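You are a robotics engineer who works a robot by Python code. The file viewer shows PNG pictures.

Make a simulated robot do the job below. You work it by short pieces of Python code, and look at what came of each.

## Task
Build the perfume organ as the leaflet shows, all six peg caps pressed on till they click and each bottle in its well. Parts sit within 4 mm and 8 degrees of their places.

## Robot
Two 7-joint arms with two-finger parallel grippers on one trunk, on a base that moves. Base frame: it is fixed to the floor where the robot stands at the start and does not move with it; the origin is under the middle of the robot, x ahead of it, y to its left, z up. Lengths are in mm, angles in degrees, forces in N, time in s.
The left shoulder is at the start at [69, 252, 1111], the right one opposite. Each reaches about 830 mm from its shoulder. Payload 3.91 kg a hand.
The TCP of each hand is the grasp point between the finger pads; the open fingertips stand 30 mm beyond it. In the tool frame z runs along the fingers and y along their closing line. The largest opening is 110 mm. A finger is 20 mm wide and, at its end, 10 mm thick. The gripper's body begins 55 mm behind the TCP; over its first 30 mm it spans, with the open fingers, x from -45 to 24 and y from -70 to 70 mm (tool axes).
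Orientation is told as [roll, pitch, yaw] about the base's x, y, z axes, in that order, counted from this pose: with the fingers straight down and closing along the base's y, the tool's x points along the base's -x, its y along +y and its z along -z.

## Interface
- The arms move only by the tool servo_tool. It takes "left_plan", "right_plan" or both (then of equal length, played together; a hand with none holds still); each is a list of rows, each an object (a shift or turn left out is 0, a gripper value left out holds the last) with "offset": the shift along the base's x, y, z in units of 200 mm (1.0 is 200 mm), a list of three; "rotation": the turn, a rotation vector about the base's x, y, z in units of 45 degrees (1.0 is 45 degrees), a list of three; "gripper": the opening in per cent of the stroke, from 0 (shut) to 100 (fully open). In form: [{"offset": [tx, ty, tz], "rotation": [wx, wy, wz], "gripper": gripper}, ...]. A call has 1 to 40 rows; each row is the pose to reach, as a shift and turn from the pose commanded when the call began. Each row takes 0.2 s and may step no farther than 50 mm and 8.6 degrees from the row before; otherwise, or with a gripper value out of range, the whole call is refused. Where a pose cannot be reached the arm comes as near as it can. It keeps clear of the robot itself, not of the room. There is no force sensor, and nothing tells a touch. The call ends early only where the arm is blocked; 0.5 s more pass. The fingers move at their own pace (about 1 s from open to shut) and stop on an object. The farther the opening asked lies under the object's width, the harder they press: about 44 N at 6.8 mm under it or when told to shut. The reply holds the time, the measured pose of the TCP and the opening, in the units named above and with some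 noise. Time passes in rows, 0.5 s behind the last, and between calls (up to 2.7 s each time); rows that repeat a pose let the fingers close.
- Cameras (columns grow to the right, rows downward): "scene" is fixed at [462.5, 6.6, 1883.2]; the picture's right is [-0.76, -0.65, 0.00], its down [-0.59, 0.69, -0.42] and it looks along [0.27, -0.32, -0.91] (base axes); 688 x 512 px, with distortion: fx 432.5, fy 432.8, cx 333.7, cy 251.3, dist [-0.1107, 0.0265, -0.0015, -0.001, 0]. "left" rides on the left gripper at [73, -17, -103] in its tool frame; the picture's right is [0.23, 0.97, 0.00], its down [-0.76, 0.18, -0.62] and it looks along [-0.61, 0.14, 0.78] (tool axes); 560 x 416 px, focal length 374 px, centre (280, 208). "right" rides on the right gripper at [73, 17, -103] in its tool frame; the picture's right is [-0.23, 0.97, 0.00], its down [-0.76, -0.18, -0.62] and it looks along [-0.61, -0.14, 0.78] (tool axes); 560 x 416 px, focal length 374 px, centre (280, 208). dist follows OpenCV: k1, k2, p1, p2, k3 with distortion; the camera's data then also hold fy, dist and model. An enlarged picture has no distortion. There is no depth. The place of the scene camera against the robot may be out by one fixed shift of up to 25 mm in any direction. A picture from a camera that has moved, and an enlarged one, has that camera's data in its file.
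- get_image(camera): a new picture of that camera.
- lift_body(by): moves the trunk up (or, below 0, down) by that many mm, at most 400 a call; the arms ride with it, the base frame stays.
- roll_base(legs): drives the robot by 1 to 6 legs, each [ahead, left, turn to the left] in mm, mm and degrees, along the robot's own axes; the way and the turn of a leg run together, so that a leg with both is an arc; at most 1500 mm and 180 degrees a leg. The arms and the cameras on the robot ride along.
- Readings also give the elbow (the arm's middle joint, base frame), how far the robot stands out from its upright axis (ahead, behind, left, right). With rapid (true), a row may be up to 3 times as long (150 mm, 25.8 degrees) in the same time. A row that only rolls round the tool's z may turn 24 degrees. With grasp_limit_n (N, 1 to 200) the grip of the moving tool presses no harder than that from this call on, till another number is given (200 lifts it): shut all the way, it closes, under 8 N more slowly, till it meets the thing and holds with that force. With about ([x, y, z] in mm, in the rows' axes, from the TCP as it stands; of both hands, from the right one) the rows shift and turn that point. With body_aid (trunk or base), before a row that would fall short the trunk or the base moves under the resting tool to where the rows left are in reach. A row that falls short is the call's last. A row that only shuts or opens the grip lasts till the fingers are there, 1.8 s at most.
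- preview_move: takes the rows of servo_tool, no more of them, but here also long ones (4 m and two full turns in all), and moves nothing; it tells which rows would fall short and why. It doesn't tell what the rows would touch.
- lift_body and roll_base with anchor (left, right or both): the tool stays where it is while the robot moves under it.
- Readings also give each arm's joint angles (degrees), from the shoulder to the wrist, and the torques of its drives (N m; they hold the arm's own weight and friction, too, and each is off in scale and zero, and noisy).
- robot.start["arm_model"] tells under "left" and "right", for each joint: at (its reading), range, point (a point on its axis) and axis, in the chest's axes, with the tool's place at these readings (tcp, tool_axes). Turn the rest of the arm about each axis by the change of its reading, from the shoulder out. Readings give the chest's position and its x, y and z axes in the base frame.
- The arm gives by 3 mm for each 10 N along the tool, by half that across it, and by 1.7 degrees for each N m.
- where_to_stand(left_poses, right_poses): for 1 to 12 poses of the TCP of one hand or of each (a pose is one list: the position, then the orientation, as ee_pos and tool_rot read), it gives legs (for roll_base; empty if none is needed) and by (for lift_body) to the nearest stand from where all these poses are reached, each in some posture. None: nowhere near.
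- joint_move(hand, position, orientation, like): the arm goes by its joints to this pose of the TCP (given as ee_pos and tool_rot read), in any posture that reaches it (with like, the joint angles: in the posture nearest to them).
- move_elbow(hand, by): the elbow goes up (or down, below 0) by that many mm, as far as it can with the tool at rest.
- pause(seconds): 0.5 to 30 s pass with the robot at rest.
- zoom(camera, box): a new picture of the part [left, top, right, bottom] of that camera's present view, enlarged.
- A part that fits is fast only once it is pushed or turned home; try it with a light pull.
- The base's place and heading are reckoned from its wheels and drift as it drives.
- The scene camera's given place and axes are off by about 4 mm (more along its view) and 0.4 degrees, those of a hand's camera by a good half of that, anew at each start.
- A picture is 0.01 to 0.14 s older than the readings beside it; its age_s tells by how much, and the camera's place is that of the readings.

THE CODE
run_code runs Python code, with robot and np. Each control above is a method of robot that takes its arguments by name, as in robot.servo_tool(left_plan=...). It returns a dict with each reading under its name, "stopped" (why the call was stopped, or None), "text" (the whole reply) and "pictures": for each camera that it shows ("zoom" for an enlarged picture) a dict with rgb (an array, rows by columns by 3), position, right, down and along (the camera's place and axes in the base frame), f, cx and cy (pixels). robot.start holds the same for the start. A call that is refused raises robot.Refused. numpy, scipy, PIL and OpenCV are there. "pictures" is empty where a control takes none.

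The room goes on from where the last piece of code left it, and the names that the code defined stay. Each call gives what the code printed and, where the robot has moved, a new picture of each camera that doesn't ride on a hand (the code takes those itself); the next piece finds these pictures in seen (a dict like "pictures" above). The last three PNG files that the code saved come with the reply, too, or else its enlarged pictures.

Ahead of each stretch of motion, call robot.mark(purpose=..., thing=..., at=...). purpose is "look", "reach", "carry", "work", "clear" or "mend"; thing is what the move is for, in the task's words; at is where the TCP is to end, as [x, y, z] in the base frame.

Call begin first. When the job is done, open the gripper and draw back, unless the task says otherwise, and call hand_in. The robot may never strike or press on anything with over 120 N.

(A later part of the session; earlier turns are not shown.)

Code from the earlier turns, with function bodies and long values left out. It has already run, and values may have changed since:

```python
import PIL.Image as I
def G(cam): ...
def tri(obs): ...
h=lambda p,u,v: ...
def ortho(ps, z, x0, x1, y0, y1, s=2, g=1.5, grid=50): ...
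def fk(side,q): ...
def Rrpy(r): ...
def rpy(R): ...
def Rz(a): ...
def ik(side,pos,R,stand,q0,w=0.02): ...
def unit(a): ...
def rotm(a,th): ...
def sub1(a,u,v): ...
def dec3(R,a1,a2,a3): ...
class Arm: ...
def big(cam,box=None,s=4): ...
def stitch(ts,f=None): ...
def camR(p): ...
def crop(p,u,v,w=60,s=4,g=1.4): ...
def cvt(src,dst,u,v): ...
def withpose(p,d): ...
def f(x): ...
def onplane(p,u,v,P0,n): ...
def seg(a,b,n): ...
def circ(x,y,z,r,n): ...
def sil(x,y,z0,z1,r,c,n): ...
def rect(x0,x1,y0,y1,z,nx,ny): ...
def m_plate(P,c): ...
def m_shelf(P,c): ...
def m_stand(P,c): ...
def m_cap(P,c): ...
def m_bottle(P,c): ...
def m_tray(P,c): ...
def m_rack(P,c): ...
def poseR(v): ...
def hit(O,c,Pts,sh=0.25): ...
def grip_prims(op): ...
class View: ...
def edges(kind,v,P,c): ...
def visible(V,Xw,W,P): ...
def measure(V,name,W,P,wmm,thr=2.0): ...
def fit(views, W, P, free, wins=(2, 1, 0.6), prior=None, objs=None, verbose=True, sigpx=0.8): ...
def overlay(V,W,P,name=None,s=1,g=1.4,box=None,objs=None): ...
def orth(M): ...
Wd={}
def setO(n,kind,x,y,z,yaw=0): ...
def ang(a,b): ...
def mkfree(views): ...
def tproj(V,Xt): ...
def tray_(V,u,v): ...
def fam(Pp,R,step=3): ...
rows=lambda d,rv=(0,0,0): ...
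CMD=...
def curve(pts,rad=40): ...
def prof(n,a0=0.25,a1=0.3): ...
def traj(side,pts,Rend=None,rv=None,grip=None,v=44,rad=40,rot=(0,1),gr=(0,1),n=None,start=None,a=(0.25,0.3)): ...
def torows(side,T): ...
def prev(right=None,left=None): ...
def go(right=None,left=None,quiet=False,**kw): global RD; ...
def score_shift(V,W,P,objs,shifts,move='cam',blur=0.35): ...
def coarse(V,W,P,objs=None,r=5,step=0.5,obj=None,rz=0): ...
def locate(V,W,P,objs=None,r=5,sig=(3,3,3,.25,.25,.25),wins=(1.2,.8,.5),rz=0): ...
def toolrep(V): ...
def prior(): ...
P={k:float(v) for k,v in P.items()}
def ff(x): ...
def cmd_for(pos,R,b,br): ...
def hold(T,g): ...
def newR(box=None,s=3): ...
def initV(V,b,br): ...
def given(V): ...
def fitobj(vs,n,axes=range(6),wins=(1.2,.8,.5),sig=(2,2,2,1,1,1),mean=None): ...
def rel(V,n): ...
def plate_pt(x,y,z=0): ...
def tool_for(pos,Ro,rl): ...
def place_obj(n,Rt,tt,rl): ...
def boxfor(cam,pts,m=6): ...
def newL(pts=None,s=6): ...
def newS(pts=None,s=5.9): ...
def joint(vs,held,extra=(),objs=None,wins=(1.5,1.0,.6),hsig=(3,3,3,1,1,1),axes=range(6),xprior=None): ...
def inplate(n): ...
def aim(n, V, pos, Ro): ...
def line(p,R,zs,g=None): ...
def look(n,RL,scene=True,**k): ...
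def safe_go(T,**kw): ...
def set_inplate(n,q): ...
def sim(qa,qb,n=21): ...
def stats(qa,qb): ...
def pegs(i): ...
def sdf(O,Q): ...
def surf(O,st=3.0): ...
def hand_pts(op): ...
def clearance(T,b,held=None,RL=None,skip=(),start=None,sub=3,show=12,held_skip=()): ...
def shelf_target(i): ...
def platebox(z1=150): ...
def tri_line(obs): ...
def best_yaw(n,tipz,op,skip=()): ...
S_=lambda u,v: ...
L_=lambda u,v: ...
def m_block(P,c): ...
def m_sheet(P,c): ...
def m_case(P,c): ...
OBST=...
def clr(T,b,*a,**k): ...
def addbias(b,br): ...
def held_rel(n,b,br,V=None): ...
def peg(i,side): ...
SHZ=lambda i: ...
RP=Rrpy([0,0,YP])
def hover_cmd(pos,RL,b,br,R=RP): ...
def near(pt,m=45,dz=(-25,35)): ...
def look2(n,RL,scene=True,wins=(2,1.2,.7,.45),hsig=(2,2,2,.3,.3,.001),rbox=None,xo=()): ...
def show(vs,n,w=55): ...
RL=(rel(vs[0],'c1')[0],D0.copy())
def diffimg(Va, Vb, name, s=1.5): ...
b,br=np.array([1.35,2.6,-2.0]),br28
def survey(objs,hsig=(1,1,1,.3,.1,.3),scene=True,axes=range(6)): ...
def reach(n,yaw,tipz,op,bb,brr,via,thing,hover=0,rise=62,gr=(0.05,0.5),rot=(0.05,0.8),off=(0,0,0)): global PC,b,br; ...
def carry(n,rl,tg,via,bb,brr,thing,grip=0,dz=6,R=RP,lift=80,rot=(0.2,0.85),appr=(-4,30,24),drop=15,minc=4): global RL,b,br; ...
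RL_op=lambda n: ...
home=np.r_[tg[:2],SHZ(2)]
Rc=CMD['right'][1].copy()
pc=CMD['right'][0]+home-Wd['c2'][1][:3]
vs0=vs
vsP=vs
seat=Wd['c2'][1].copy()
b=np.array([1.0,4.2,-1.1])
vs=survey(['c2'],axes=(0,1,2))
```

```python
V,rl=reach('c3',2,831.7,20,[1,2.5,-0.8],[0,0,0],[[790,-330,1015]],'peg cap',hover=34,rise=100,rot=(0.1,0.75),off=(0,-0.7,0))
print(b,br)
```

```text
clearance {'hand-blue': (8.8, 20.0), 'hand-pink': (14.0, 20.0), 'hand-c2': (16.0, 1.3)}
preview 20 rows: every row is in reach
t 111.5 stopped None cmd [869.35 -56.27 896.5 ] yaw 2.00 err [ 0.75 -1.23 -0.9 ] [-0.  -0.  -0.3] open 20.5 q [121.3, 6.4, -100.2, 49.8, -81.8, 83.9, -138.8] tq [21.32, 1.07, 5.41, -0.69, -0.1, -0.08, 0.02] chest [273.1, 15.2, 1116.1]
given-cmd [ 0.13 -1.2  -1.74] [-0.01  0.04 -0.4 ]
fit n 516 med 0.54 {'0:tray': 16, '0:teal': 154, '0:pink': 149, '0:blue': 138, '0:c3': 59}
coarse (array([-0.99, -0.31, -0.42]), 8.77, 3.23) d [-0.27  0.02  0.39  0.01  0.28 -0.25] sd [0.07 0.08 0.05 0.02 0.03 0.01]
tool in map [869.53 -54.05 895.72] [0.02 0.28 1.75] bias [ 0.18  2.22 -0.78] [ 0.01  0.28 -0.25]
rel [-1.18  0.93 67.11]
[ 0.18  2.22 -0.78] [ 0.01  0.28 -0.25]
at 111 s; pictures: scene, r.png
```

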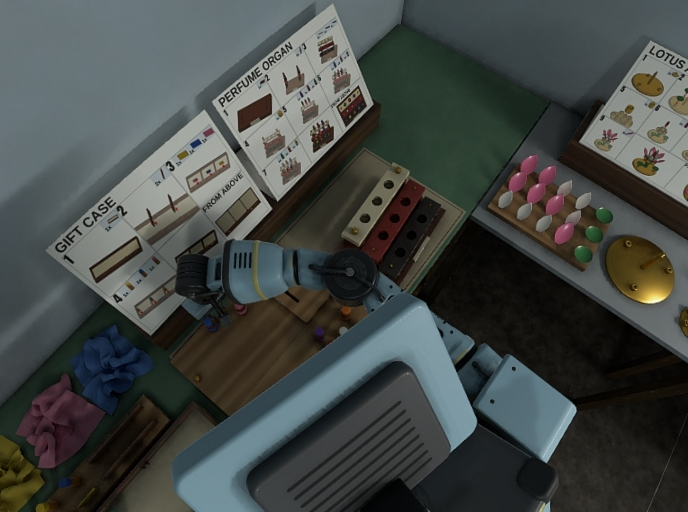

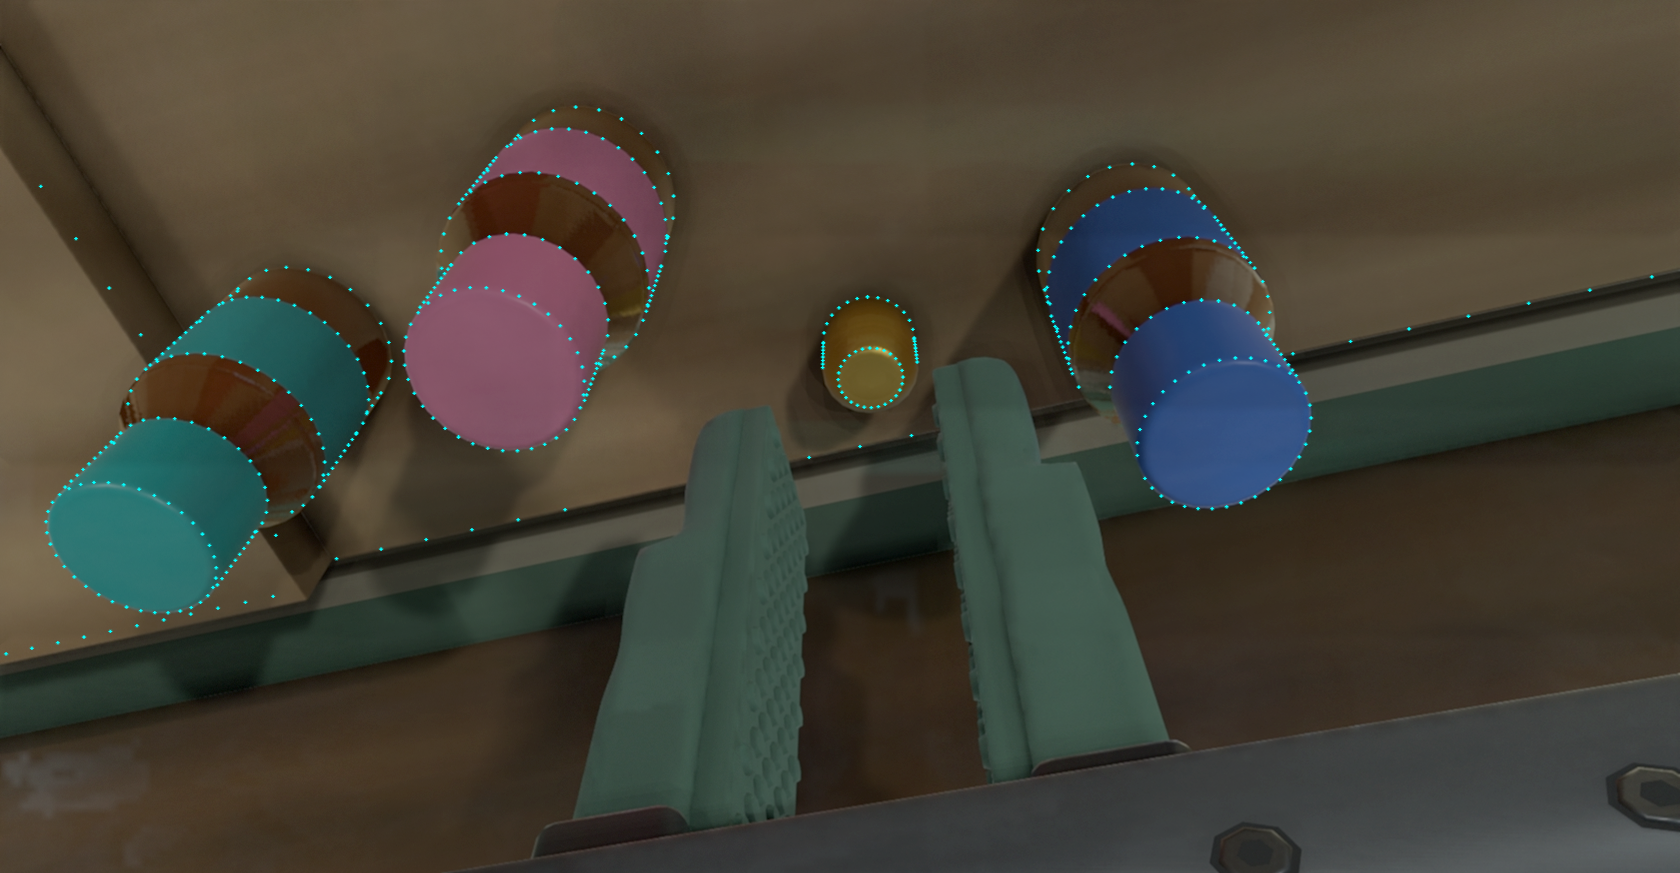

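```python
z=robot.zoom(camera='scene',box=[150,220,290,350])
z2=robot.get_image(camera='left')
I.fromarray(z['pictures']['zoom']['rgb']).save('z.png')
I.fromarray(z2['pictures']['left']['rgb']).resize((1120,832)).save('l.png')
pc_,Rc_=cmd_for(np.r_[Wd['c3'][1][:2]+[-0.3,-0.5],861.8],Rrpy([0,0,2]),b,br)
T=traj('right',[pc_],Rend=Rc_,v=12)
res=clr(T,b,show=40); print(pc_,len(T), OBST)
```

```text
clearance {'hand-c3': (2.2, 3.0), 'hand-tray': (3.4, 4.0), 'hand-blue': (3.7, 4.0), 'hand-holder': (8.6, 4.0), 'hand-pink': (11.3, 4.0), 'hand-leaflet': (11.4, 4.0), 'hand-teal': (29.9, 4.0)}
[869.87 -55.79 862.58] 4 {'holder': ('block', array([915.06,  36.75, 909.3 ,   0.  ,   0.  ,   2.3 ])), 'leaflet': ('sheet', array([928.55,  37.29, 915.7 ,   0.  ,  32.  ,   2.3 ])), 'giftcase': ('case', array([535. , 125. , 880. ,   0. ,   0. ,   2.3]))}
at 111 s; pictures: z.png, l.png
```

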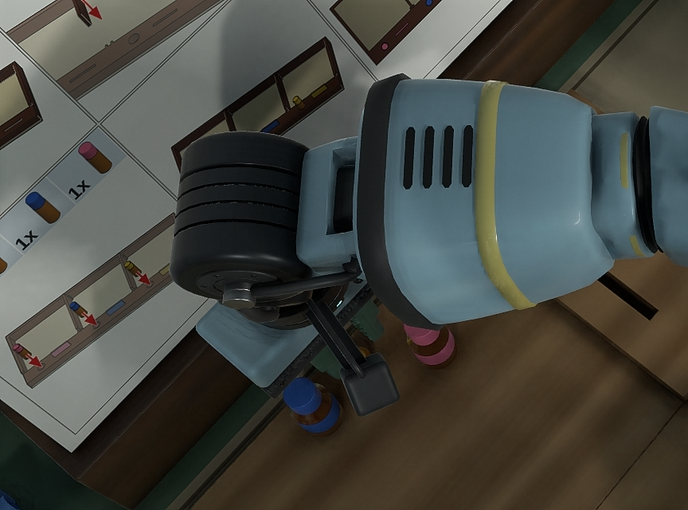

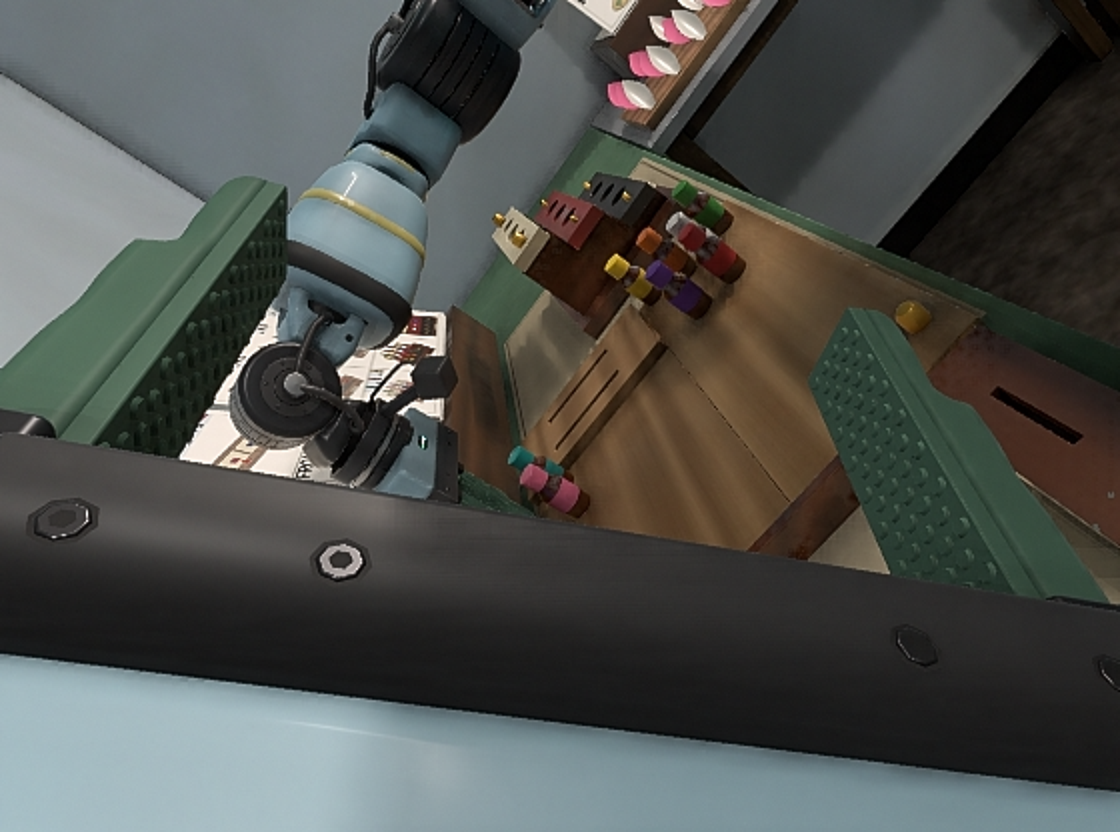

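```python
robot.mark(purpose='reach',thing='peg cap',at=pc_.round().tolist())
r=safe_go(T)
V=newR(); initV(V,b,br); given(V); locate(V,Wd,P,r=3,rz=1,sig=(2,2,1,.1,.1,.1)); b,br=toolrep(V); addbias(b,br); rl=rel(V,'c3'); print('rel',rl[0]); overlay(V,Wd,P,'r.png')
```

```text
preview 4 rows: every row is in reach
t 113.1 stopped None cmd [869.87 -55.79 862.58] yaw 2.25 err [-0.47  0.09 -0.08] [ 0.12 -0.02 -0.04] open 20.5 q [118.2, 5.7, -101.1, 48.7, -83.5, 80.7, -139.5] tq [21.73, 0.06, 5.51, -0.92, 0.06, 0.1, -0.07] chest [273.1, 15.2, 1116.1]
given-cmd [ 0.25 -2.12 -0.66] [ 0.11 -0.07 -0.04]
fit n 404 med 0.55 {'0:tray': 12, '0:teal': 95, '0:pink': 143, '0:blue': 96, '0:c3': 58}
coarse (array([0.19, 0.98, 0.  ]), 8.7, 3.68) d [-0.18  0.46 -0.66  0.02 -0.18  0.22] sd [0.05 0.06 0.04 0.02 0.03 0.02]
tool in map [870.24 -52.78 861.38] [ 0.01 -0.18  2.22] bias [ 0.37  3.   -1.2 ] [ 0.03  0.1  -0.03]
rel [ 0.   -0.3  32.78]
at 113 s; pictures: scene, r.png
```

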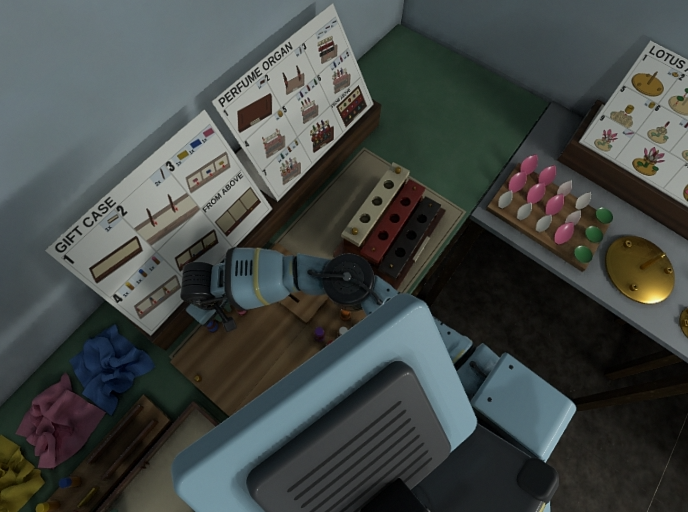

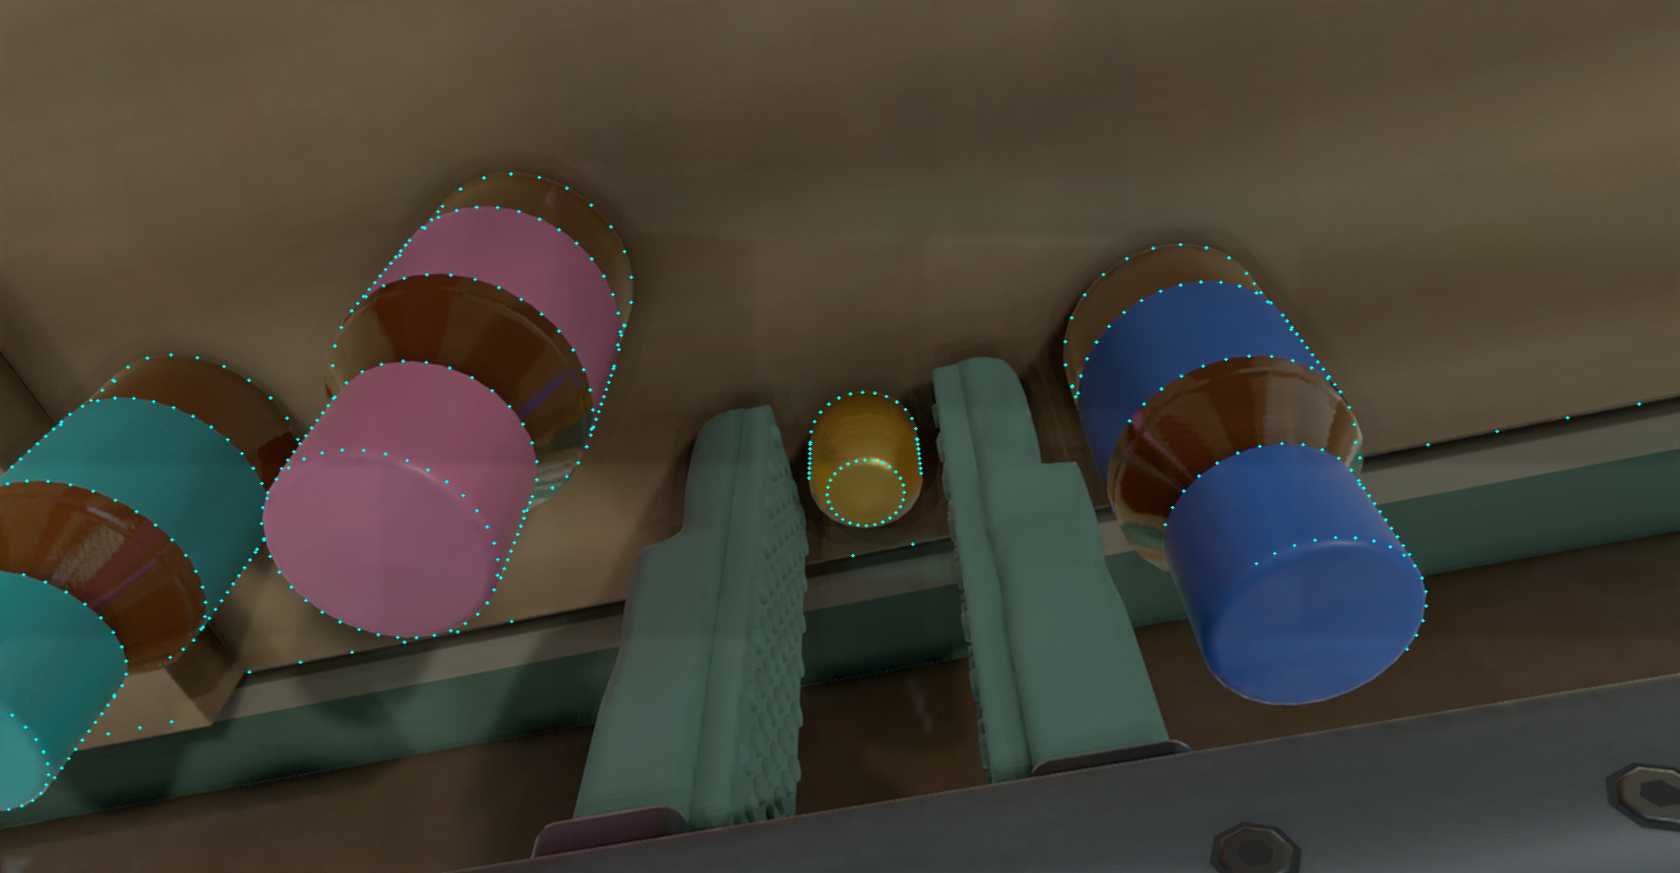

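```python
tg=peg(1,'L')
vs=carry('c3',rl,tg,[[720,-260,1000]],[1.5,3.2,-1.0],[0.1,0,-0.1],'peg cap',lift=95,appr=(-8,35,28),rot=(0.25,0.85))
show(vs,'c3')
```

```text
clearance {'held-tray': (2.6, 0.3), 'hand-tray': (5.0, 0.3), 'hand-blue': (5.6, 0.3), 'held-stL': (7.5, 22.0), 'hand-stL': (9.5, 22.0), 'hand-holder': (9.6, 0.3), 'hand-leaflet': (11.1, 0.3), 'hand-shC': (11.9, 22.0), 'hand-pink': (14.2, 0.3), 'held-shR': (14.7, 22.0), 'hand-shR': (17.2, 22.0), 'held-blue': (20.7, 2.7)}
preview 22 rows: every row is in reach
t 113.6 stopped None cmd [869.87 -55.79 862.58] yaw 2.25 err [-0.37  0.09 -0.28] [ 0.12  0.08 -0.04] open 13.7 q [118.2, 5.7, -101.1, 48.7, -83.5, 80.7, -139.5] tq [21.48, 0.58, 5.32, -0.83, -0.03, -0.02, -0.02] chest [273.1, 15.3, 1116.1]
t 118.5 stopped None cmd [ 675.37 -399.72  960.33] yaw -82.60 err [0.03 0.02 0.47] [-0.1  -0.03  0.1 ] open 13.7 q [140.9, 74.1, -108.1, 109.5, -83.7, 91.0, -62.9] tq [11.24, -3.72, 7.57, -0.38, -0.11, -0.04, -0.01] chest [273.2, 15.2, 1115.7]
given-cmd [-0.77  0.19 -0.83] [-0.14  0.    0.2 ]
(array([-0.54, -0.36, -0.91]), 6.35, 3.37)
fit n 2380 med 0.5 
right moved [ 0.33  2.27  0.01 -0.57  0.2   0.27]
left moved [ 0.18 -0.05  0.48  0.03 -0.   -0.03]
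scene moved [ 0.05 -0.11 -0.27  0.01  0.01 -0.02]
c3 [ 676.77 -396.07  926.56    0.13   -0.12    0.  ] moved [ 0.29  0.79  0.61  0.13 -0.12  0.  ] sd [0.07 0.09 0.09 0.25 0.26]
tool in map [ 676.68 -395.67  959.23] [ -0.27  -0.54 -82.43] bias [ 1.31  4.05 -1.11] [-0.47  0.2   0.17]
rel [-0.1   0.19 32.67] obj-target [-0.25  0.43  5.7 ]
at 118 s; pictures: scene, m.png
```

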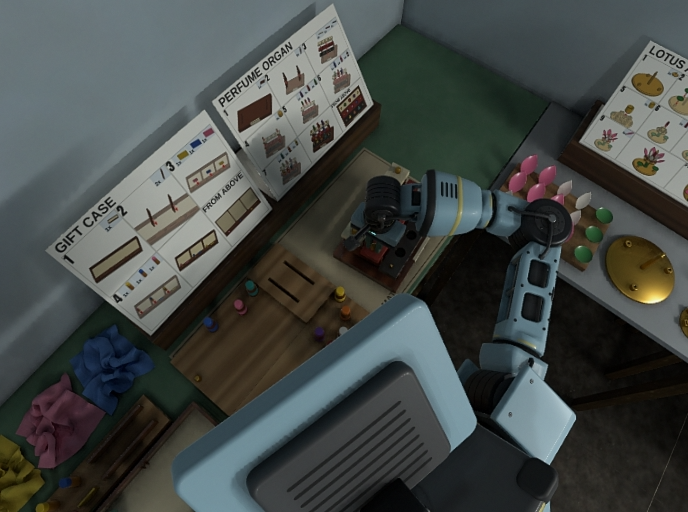

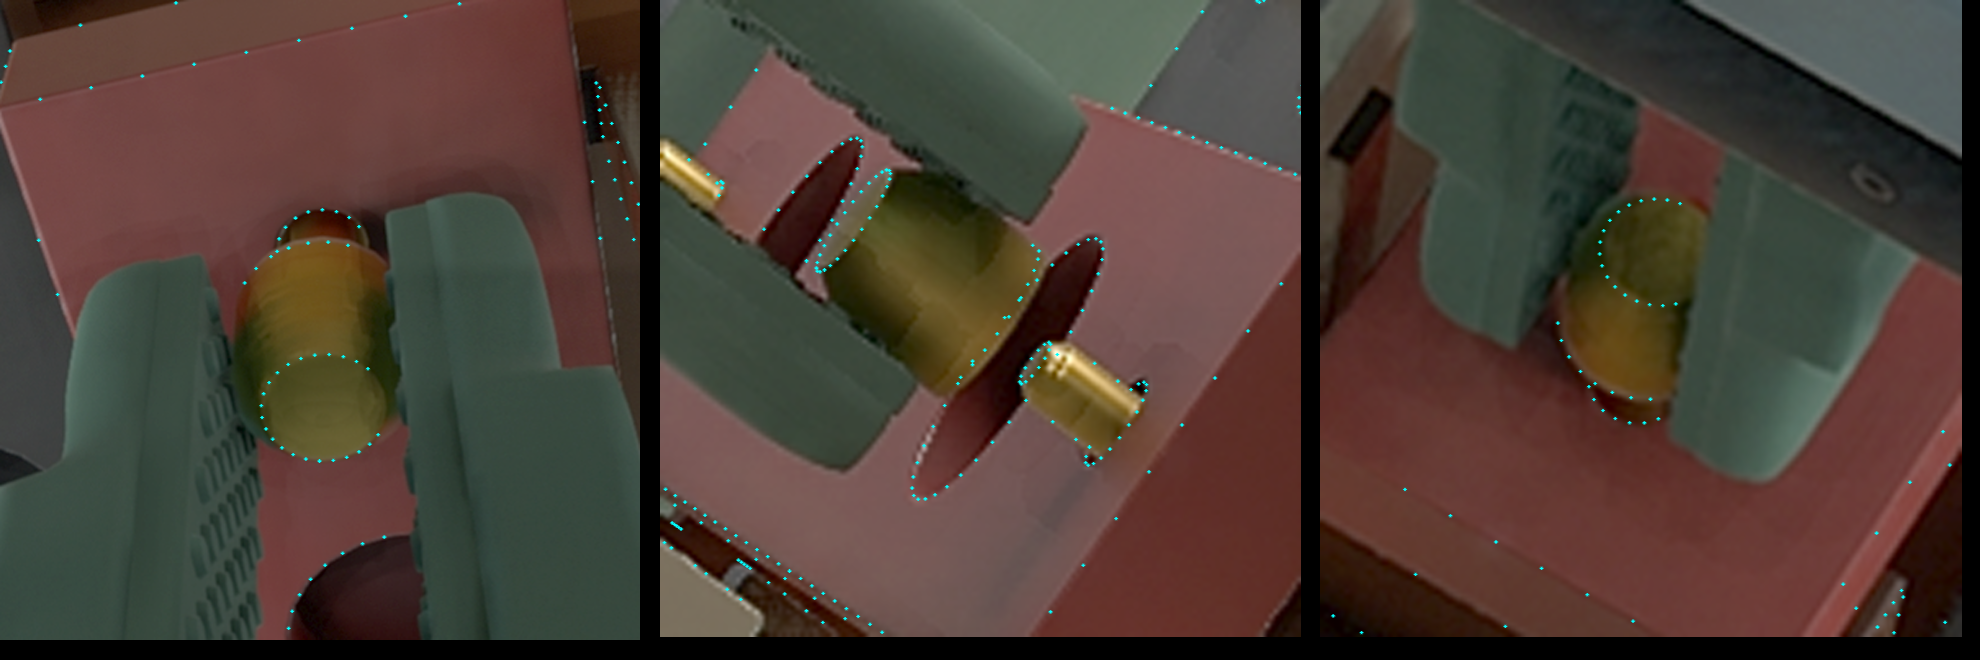

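```python
def capon(n,i):
    global b,pc,Rc,home,vs0,vsP,seat
    home=np.r_[tg[:2],SHZ(i)]; Rc=CMD['right'][1].copy()
    pc=CMD['right'][0]+home-Wd[n][1][:3]
    robot.mark(purpose='work',thing='peg cap',at=pc.round().tolist())
    go(line(pc,Rc,[11.5,9,6.5,4,1.5]))
    b0=b.copy(); b=b0+[0,0,0.5]
    vs0=look2(n,RL); e=Wd[n][1][:3]-home; print('ENGAGED cap-home',e,'rel',rel(vs0[0],n)[0])
    if not (e[2]<3.6 and np.hypot(*e[:2])<1.8):
        show(vs0,n); b=b0; return False
    go(line(pc,Rc,[-1.5,-4.5,-7,-8.5])); b=b0+[-0.3,0.3,9.2]
    vsP=look2(n,RL); e=Wd[n][1][:3]-home; print('PRESSED cap-home',e,'rel',rel(vsP[0],n)[0]); seat=Wd[n][1].copy(); show(vsP,n); b=b0
    return True
def pull(n,h=3.3):
    global b,vsU
    go(line(pc,Rc,[-3,1,h])); b0=b.copy(); b=b0+[0,0,-1.2]
    vsU=look2(n,RL); print('PULLED cap-home',Wd[n][1][:3]-home,'rel',rel(vsU[0],n)[0]); b=b0
    show(vsU,n); diffimg(vs0[1],vsU[1],'d.png')
ok=capon('c3',1)
```

```text
t 119.8 stopped None cmd [ 675.62 -400.15  947.42] yaw -82.60 err [0.78 0.65 0.08] [-0.09 -0.12  0.1 ] open 13.7 q [139.4, 74.2, -108.4, 109.6, -84.8, 89.4, -63.0] tq [9.88, -3.34, 6.77, -0.28, -0.06, -0.03, -0.02] chest [273.0, 15.4, 1115.8]
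given-cmd [-0.2   0.03 -0.24] [-0.13 -0.11  0.21]
(array([ 0.45, -0.5 ,  0.21]), 7.4, 3.07)
fit n 2290 med 0.49 
right moved [-0.05  0.27  0.24 -0.03 -0.05 -0.03]
left moved [ 0.06  0.09  0.58  0.02 -0.   -0.04]
scene moved [ 0.06 -0.15 -0.32  0.01  0.01 -0.02]
c3 [ 677.37 -396.97  914.38   -0.17    0.12   -0.  ] moved [-0.11  0.03  0.01  0.4  -0.08  0.  ] sd [0.08 0.09 0.1  0.26 0.27]
ENGAGED cap-home [ 0.35 -0.47  2.23] rel [-0.26  0.04 32.93]
t 120.7 stopped None cmd [ 675.62 -400.15  937.42] yaw -82.60 err [-0.62  0.85  8.48] [-0.37 -0.26  0.1 ] open 13.7 q [139.0, 74.2, -108.3, 109.7, -85.2, 89.0, -62.8] tq [3.13, -3.4, 1.5, 0.47, 0.01, -0.84, -0.01] chest [271.9, 16.9, 1117.4]
given-cmd [0.17 0.51 9.36] [-0.38 -0.29  0.02]
(array([ 0.5 , -0.07,  1.12]), 7.01, 3.13)
fit n 2276 med 0.48 
right moved [-0.58 -0.36 -0.4   0.09 -0.33 -0.11]
left moved [-1.1   0.77  0.47 -0.02 -0.06 -0.04]
scene moved [ 0.04 -0.12 -0.15  0.01 -0.01 -0.05]
c3 [ 677.1  -396.52  913.33   -0.09    0.23    0.  ] moved [-0.12 -0.25 -0.64  0.48  0.03  0.  ] sd [0.08 0.08 0.09 0.26 0.27]
PRESSED cap-home [ 0.08 -0.02  1.18] rel [-0.2   0.01 32.76]
at 121 s; pictures: scene, m.png
```

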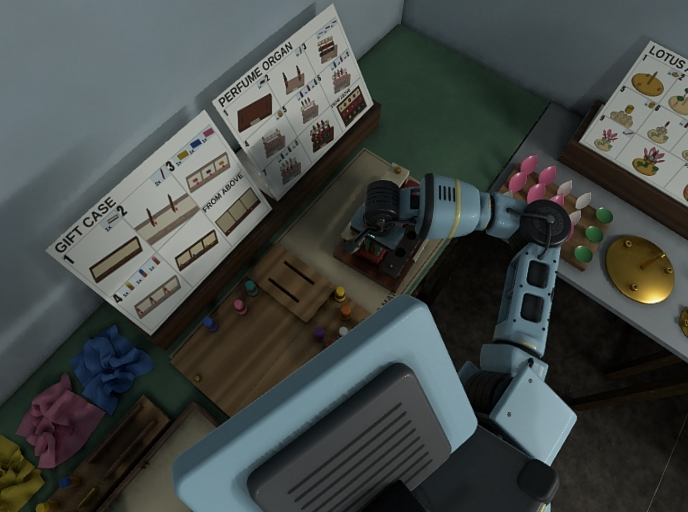

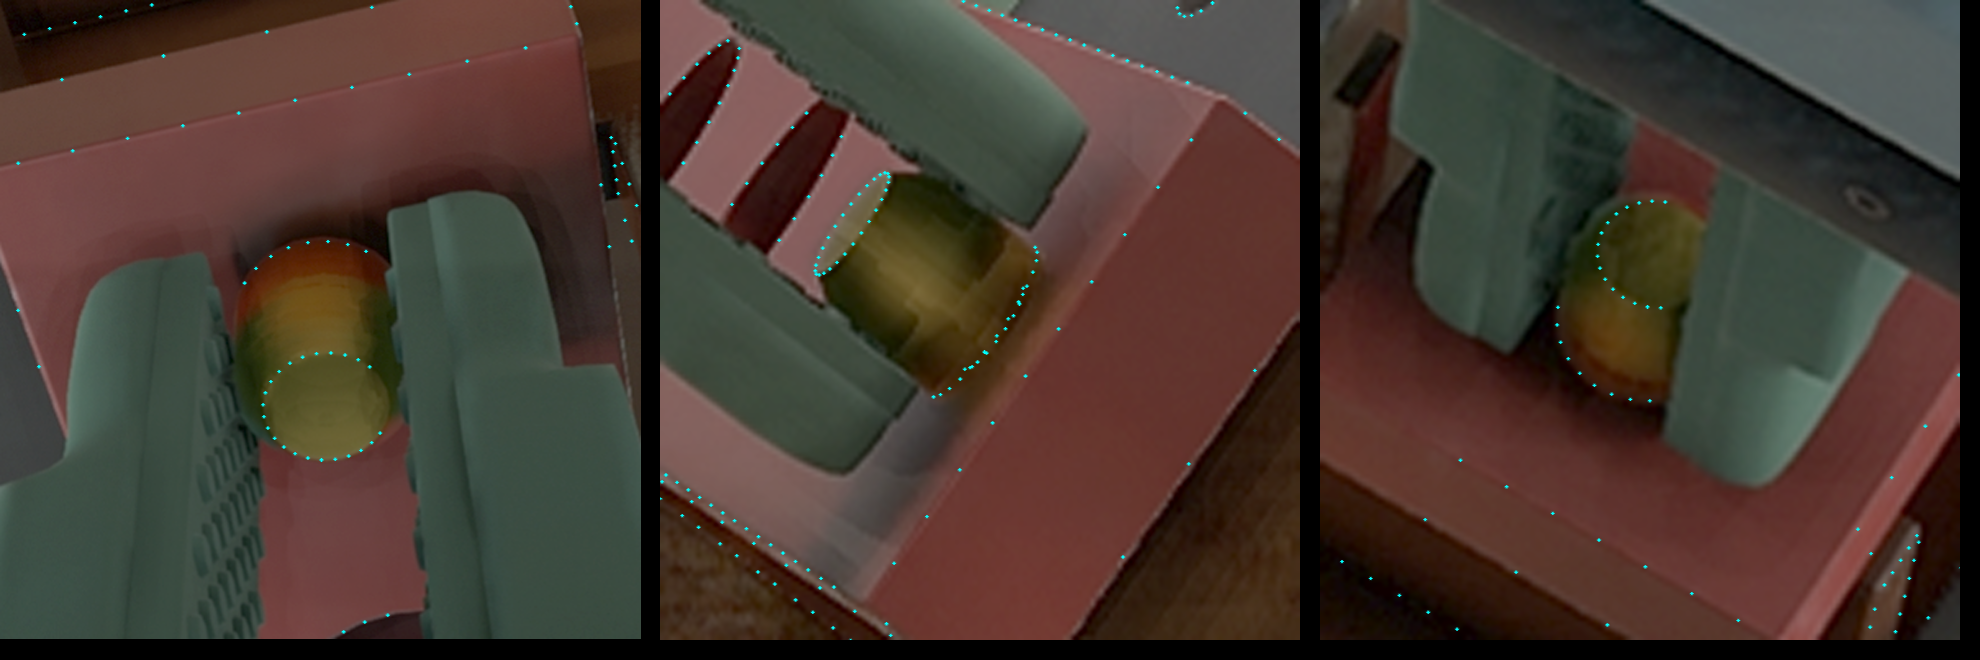

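```python
pull('c3',3.5)
```

```text
t 121.6 stopped None cmd [ 675.62 -400.15  949.42] yaw -82.60 err [ 0.38  0.55 -0.52] [-0.1  -0.03  0.1 ] open 13.7 q [138.9, 74.4, -107.8, 109.7, -84.7, 89.4, -63.0] tq [12.19, -4.35, 8.55, -0.85, 0.04, 0.11, -0.07] chest [272.7, 15.0, 1116.2]
given-cmd [-0.13 -0.73 -2.15] [0.05 0.04 0.1 ]
(array([ 0.  ,  0.03, -1.12]), 7.15, 3.12)
fit n 2270 med 0.64 
right moved [-0.02  0.16 -0.02 -0.08 -0.27 -0.26]
left moved [ 0.1  -0.93  0.54  0.05 -0.01 -0.02]
scene moved [ 0.04 -0.13 -0.46  0.02 -0.   -0.02]
c3 [ 677.2  -396.45  913.67   -0.25    0.19   -0.  ] moved [ 0.18  0.02  0.34  0.32 -0.    0.  ] sd [0.08 0.1  0.12 0.26 0.28]
PULLED cap-home [0.18 0.05 1.52] rel [-0.05  0.11 32.41]
at 122 s; pictures: scene, m.png, d.png
```

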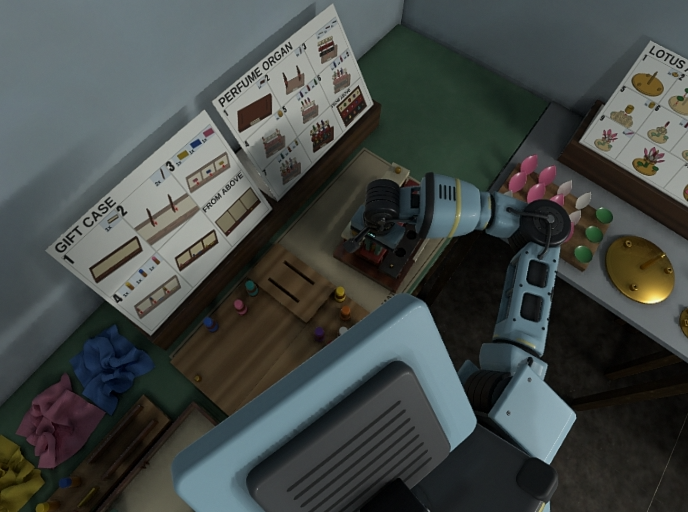

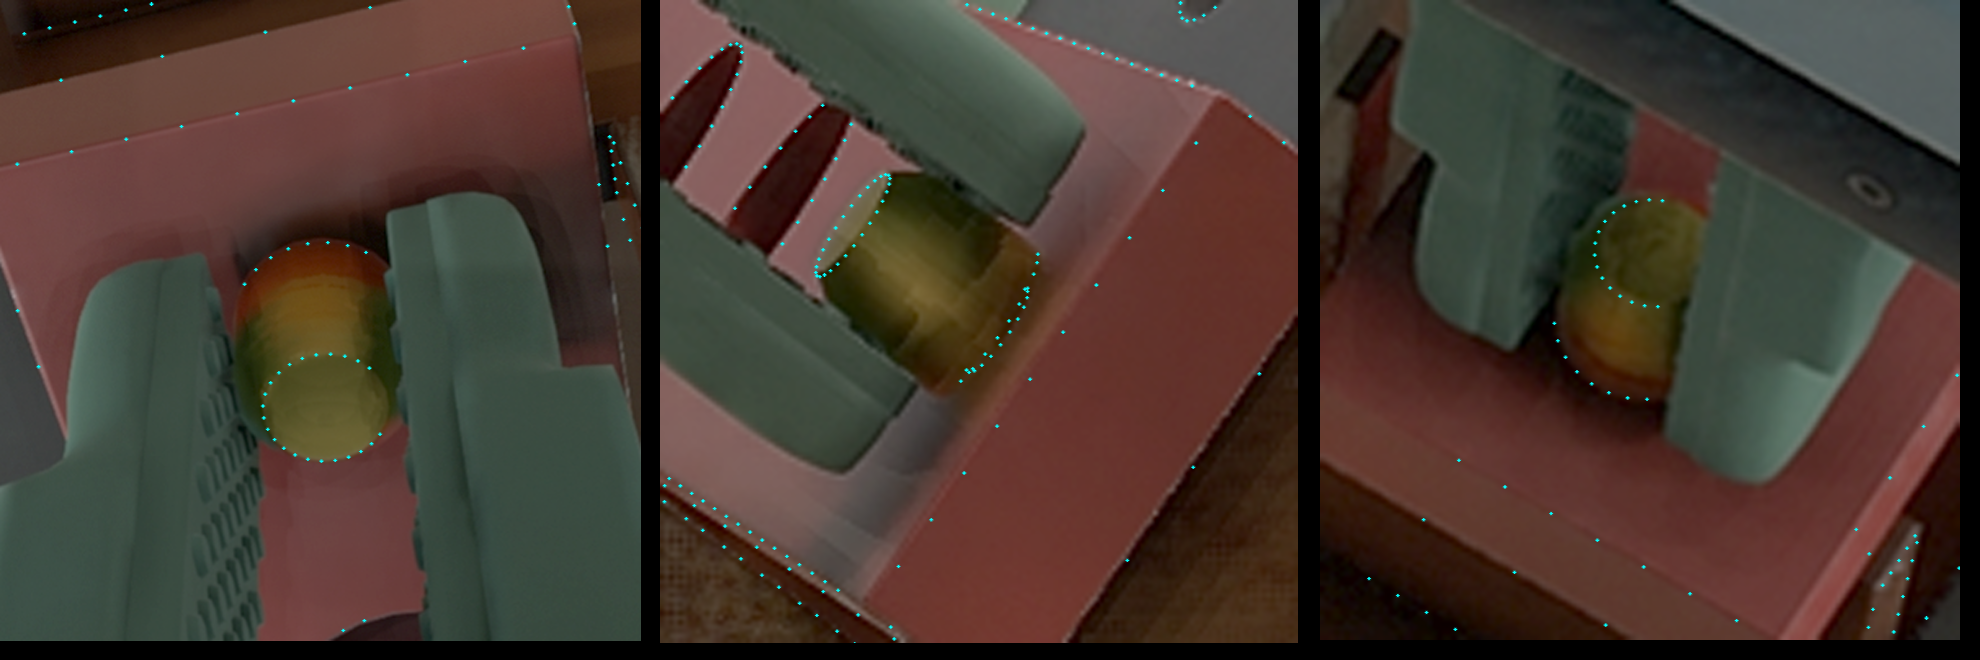

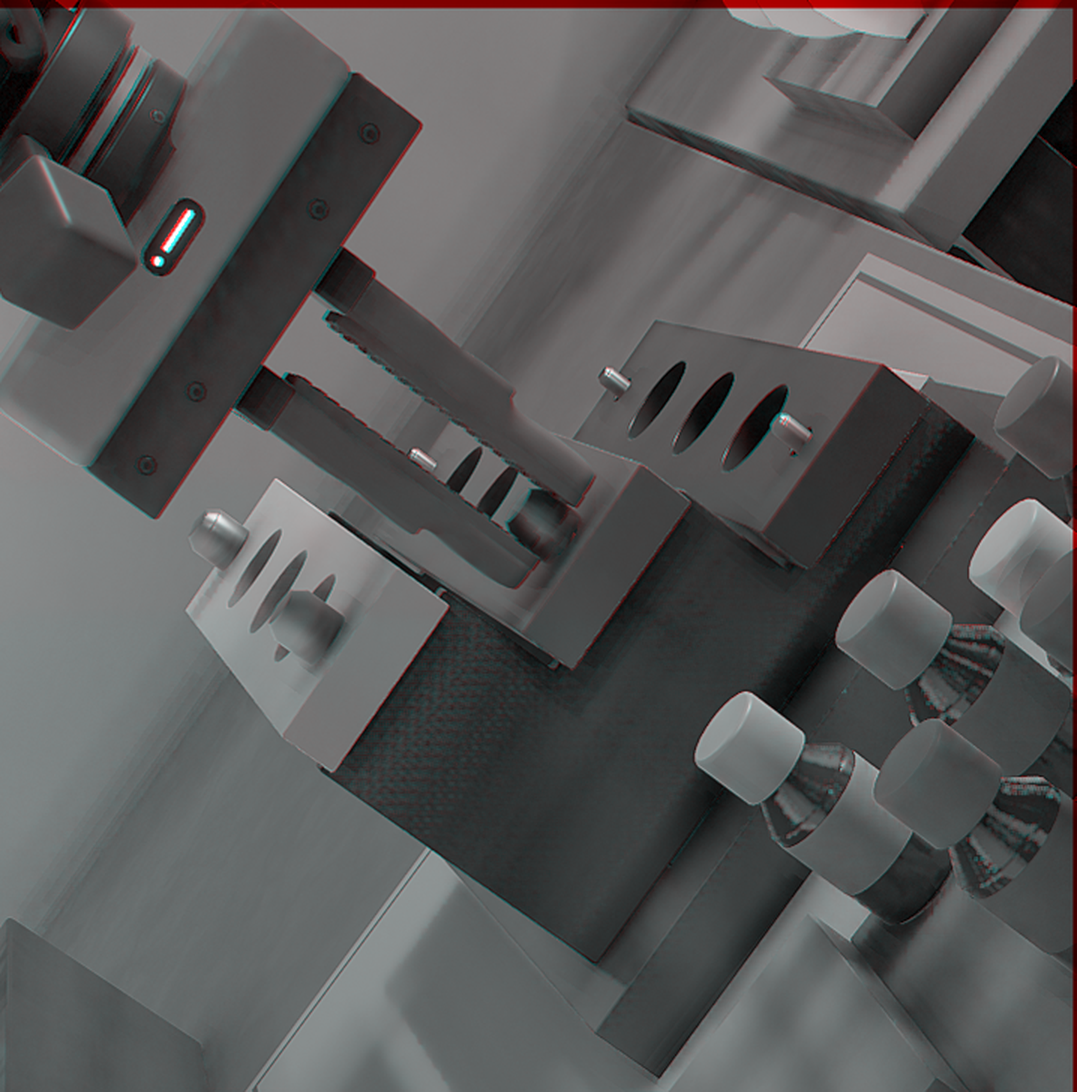

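```python
def capoff(n,op=22.,up=26):
    global b
    go(line(pc,Rc,[0.4]))
    robot.mark(purpose='clear',thing='peg cap',at=(pc+[0,0,up]).round().tolist())
    go([(pc+[0,0,0.4],Rc,op),(pc+[0,0,8],Rc,op),(pc+[0,0,up],Rc,op)])
    Wd[n]=('cap',np.r_[seat[:3],0,0,0])
    vs=survey([n],axes=(0,1,2)); print('LEFT cap-home',Wd[n][1][:3]-home); return vs
vs=capoff('c3'); show(vs,'c3',w=90)
p0=CMD['right'][0]
pc_,Rc_=cmd_for(np.r_[Wd['c4'][1][:2],861.7],RP,np.array([1.2,1.8,-0.5]),np.zeros(3))
T=traj('right',[p0+[-5,20,30],[740,-150,1000],pc_+[0,0,85],pc_],Rend=Rc_,grip=30,gr=(0.15,.5),rad=[20,60,45],a=(0.2,0.3))
res=clr(T,np.array([1.2,2.5,-0.8]),show=30); prev(T)
```

```text
t 122.0 stopped None cmd [ 675.62 -400.15  946.32] yaw -82.60 err [-0.12  0.15  1.18] [-0.09 -0.12  0.1 ] open 13.7 q [138.8, 74.4, -107.8, 109.7, -84.9, 89.2, -62.9] tq [9.76, -3.37, 7.28, -0.33, -0.16, -0.15, 0.01] chest [272.4, 15.2, 1116.4]
t 123.3 stopped None cmd [ 675.62 -400.15  971.92] yaw -82.60 err [ 1.58 -0.25  0.38] [-0.09 -0.12  0.1 ] open 21.5 q [140.5, 74.2, -105.6, 109.2, -83.2, 92.7, -63.0] tq [11.24, -3.58, 7.59, -0.41, -0.02, -0.01, -0.04] chest [272.5, 15.2, 1116.3]
fit n 2465 med 0.51 
right moved [-0.17 -0.7   0.27  0.18 -0.17 -0.08]
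left moved [ 0.11 -0.    0.45  0.02 -0.   -0.03]
scene moved [ 0.04 -0.1  -0.25  0.01  0.01 -0.01]
c3 [ 677.1  -396.41  913.58    0.      0.      0.  ] moved [-0.    0.11  0.25  0.    0.    0.  ] sd [0.03 0.06 0.08]
LEFT cap-home [0.08 0.09 1.43]
clearance {'hand-tray': (3.1, 18.0), 'hand-c4': (7.6, 18.0), 'hand-shC': (8.6, 0.3), 'hand-stL': (13.8, 0.3), 'hand-c3': (17.3, 0.3), 'hand-c1': (25.4, 0.3), 'hand-giftcase': (28.6, 18.0)}
preview 18 rows: every row is in reach
at 123 s; pictures: scene, m.png
```

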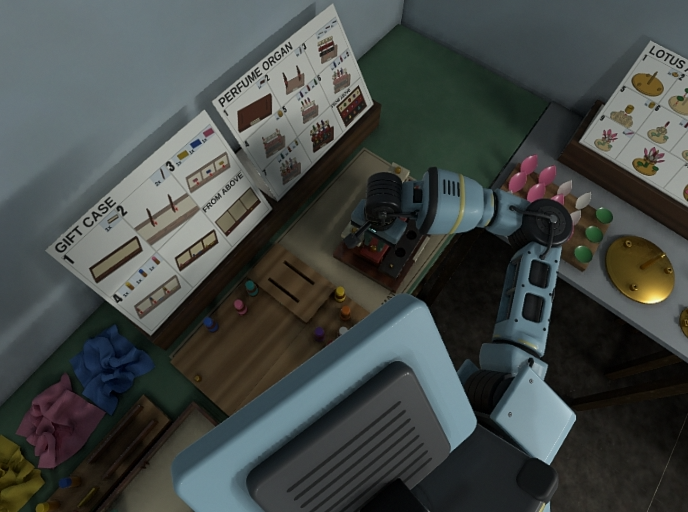

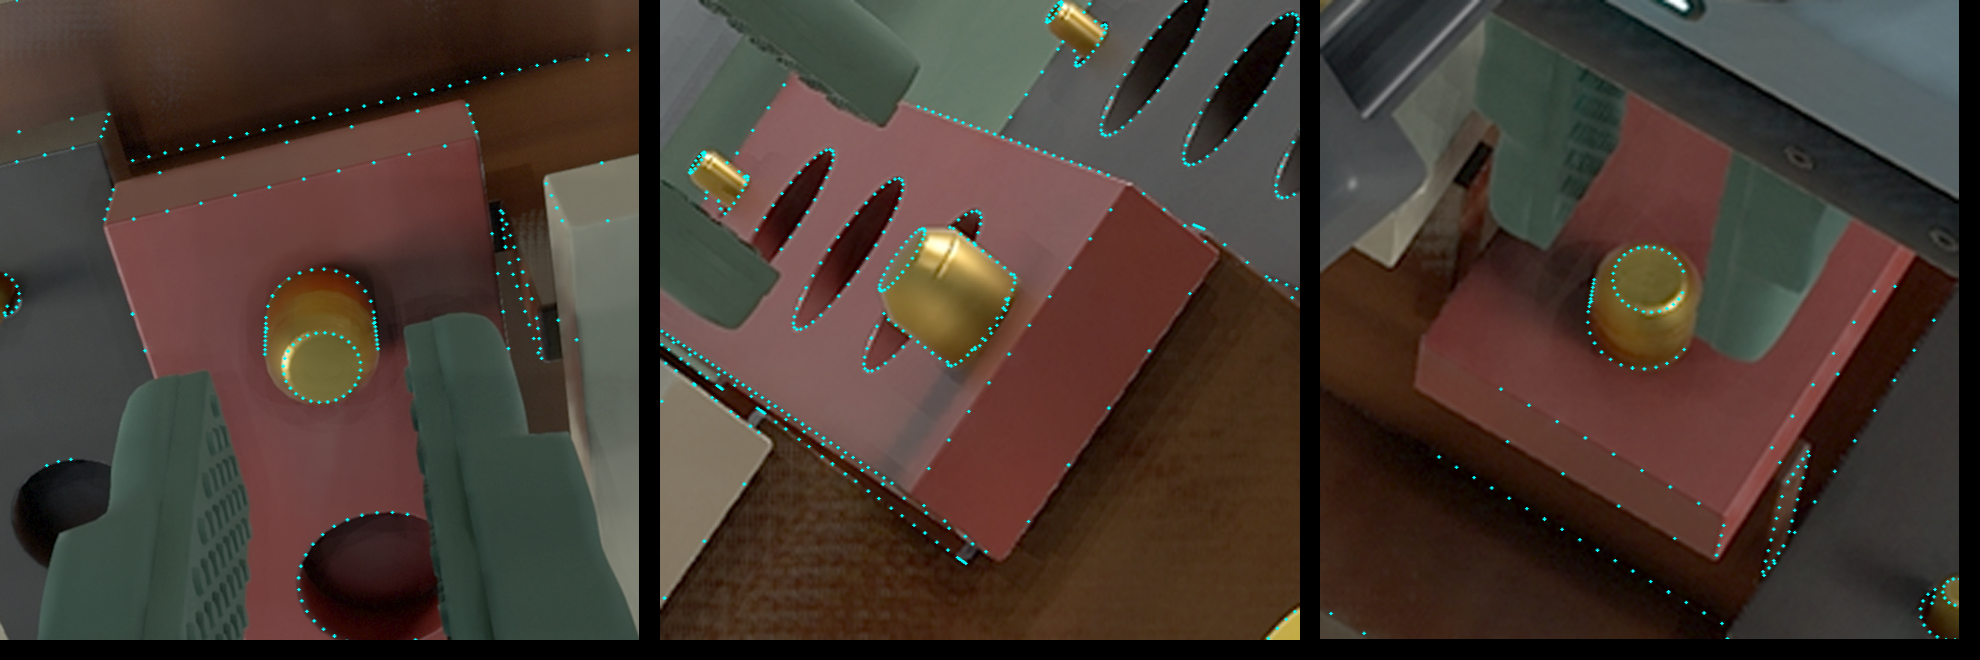

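```python
keep={n:Wd[n][1].copy() for n in Wd}
joint(vs,['c1','c2','c3'],wins=(1.2,.7,.45),hsig=(1,1,1,.3,.1,.3),axes=(0,1,2))
for n,(i,s) in {'c1':(2,'L'),'c2':(2,'R'),'c3':(1,'L')}.items(): print(n,Wd[n][1][:3]-peg(i,s))
joint(vs,['shK','shR','shC','stL'],wins=(1.2,.7,.45),hsig=(1,1,1,.3,.1,.3),axes=range(6))
for n in ('shK','shR','shC'):
    v=Wd[n][1]; print(n,[ (v[:3]+poseR(v)@[0,y,0]).round(2) for y in (P['hy'],-P['hy'])])
print([pegs(i)[0] for i in range(3)])
for n in ('shK','shR','shC','stL'): Wd[n][1][:]=keep[n]
overlay(vs[1],Wd,P,'l.png',s=1.5)
```

```text
fit n 2463 med 0.5 
right moved [-0.4  -0.21  0.12  0.07 -0.1   0.04]
left moved [-0.05  0.02  0.1   0.01 -0.01  0.  ]
scene moved [ 0.05 -0.08 -0.17  0.   -0.01 -0.02]
c1 [ 731.07 -388.83  948.43    0.      0.      0.  ] moved [-0.27  0.11  0.48  0.    0.    0.  ] sd [0.05 0.07 0.08]
c2 [ 758.23 -597.28  947.5     0.      0.      0.  ] moved [ 0.28 -0.87 -0.35  0.    0.    0.  ] sd [0.09 0.17 0.1 ]
c3 [ 677.04 -396.44  913.6     0.      0.      0.  ] moved [-0.06 -0.03  0.02  0.    0.    0.  ] sd [0.03 0.06 0.08]
c1 [-0.16  0.31 -7.43]
c2 [ 0.04 -1.05 -7.81]
c3 [ 0.02  0.06 -7.26]
fit n 2454 med 0.44 
right moved [-0.13 -0.02  0.01 -0.   -0.05  0.01]
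left moved [-0.16 -0.14 -0.3  -0.02 -0.02  0.01]
scene moved [ 0.08 -0.1  -0.19  0.   -0.01 -0.01]
shK [ 636.74 -507.65  877.29    0.01   -0.02    7.36] moved [ 0.17  0.04  0.09  0.01 -0.02 -0.06] sd [0.05 0.05 0.06 0.03 0.09 0.03]
shR [ 690.91 -500.76  912.29    0.01    0.05    7.62] moved [-0.02 -0.01  0.14  0.01  0.05 -0.03] sd [0.04 0.05 0.05 0.03 0.09 0.03]
shC [ 744.46 -492.62  947.17   -0.03    0.05    7.32] moved [ 0.05 -0.04  0.12 -0.03  0.05  0.07] sd [0.05 0.06 0.05 0.03 0.08 0.03]
stL [ 677.35 -397.3   842.13   -0.39   -0.16    7.32] moved [ 0.08 -0.11  0.23  0.13 -0.05 -0.08] sd [0.05 0.13 0.08 0.19 0.04 0.06]
shK [array([ 623.35, -404.  ,  877.31]), array([ 650.13, -611.3 ,  877.27])]
shR [array([ 677.06, -397.17,  912.31]), array([ 704.76, -604.35,  912.27])]
shC [array([ 731.14, -388.96,  947.11]), array([ 757.79, -596.28,  947.23])]
[array([ 622.85, -403.99,  886.03]), array([ 677.06, -396.79,  921.09]), array([ 731.27, -389.59,  956.14])]
at 123 s; pictures: l.png
```

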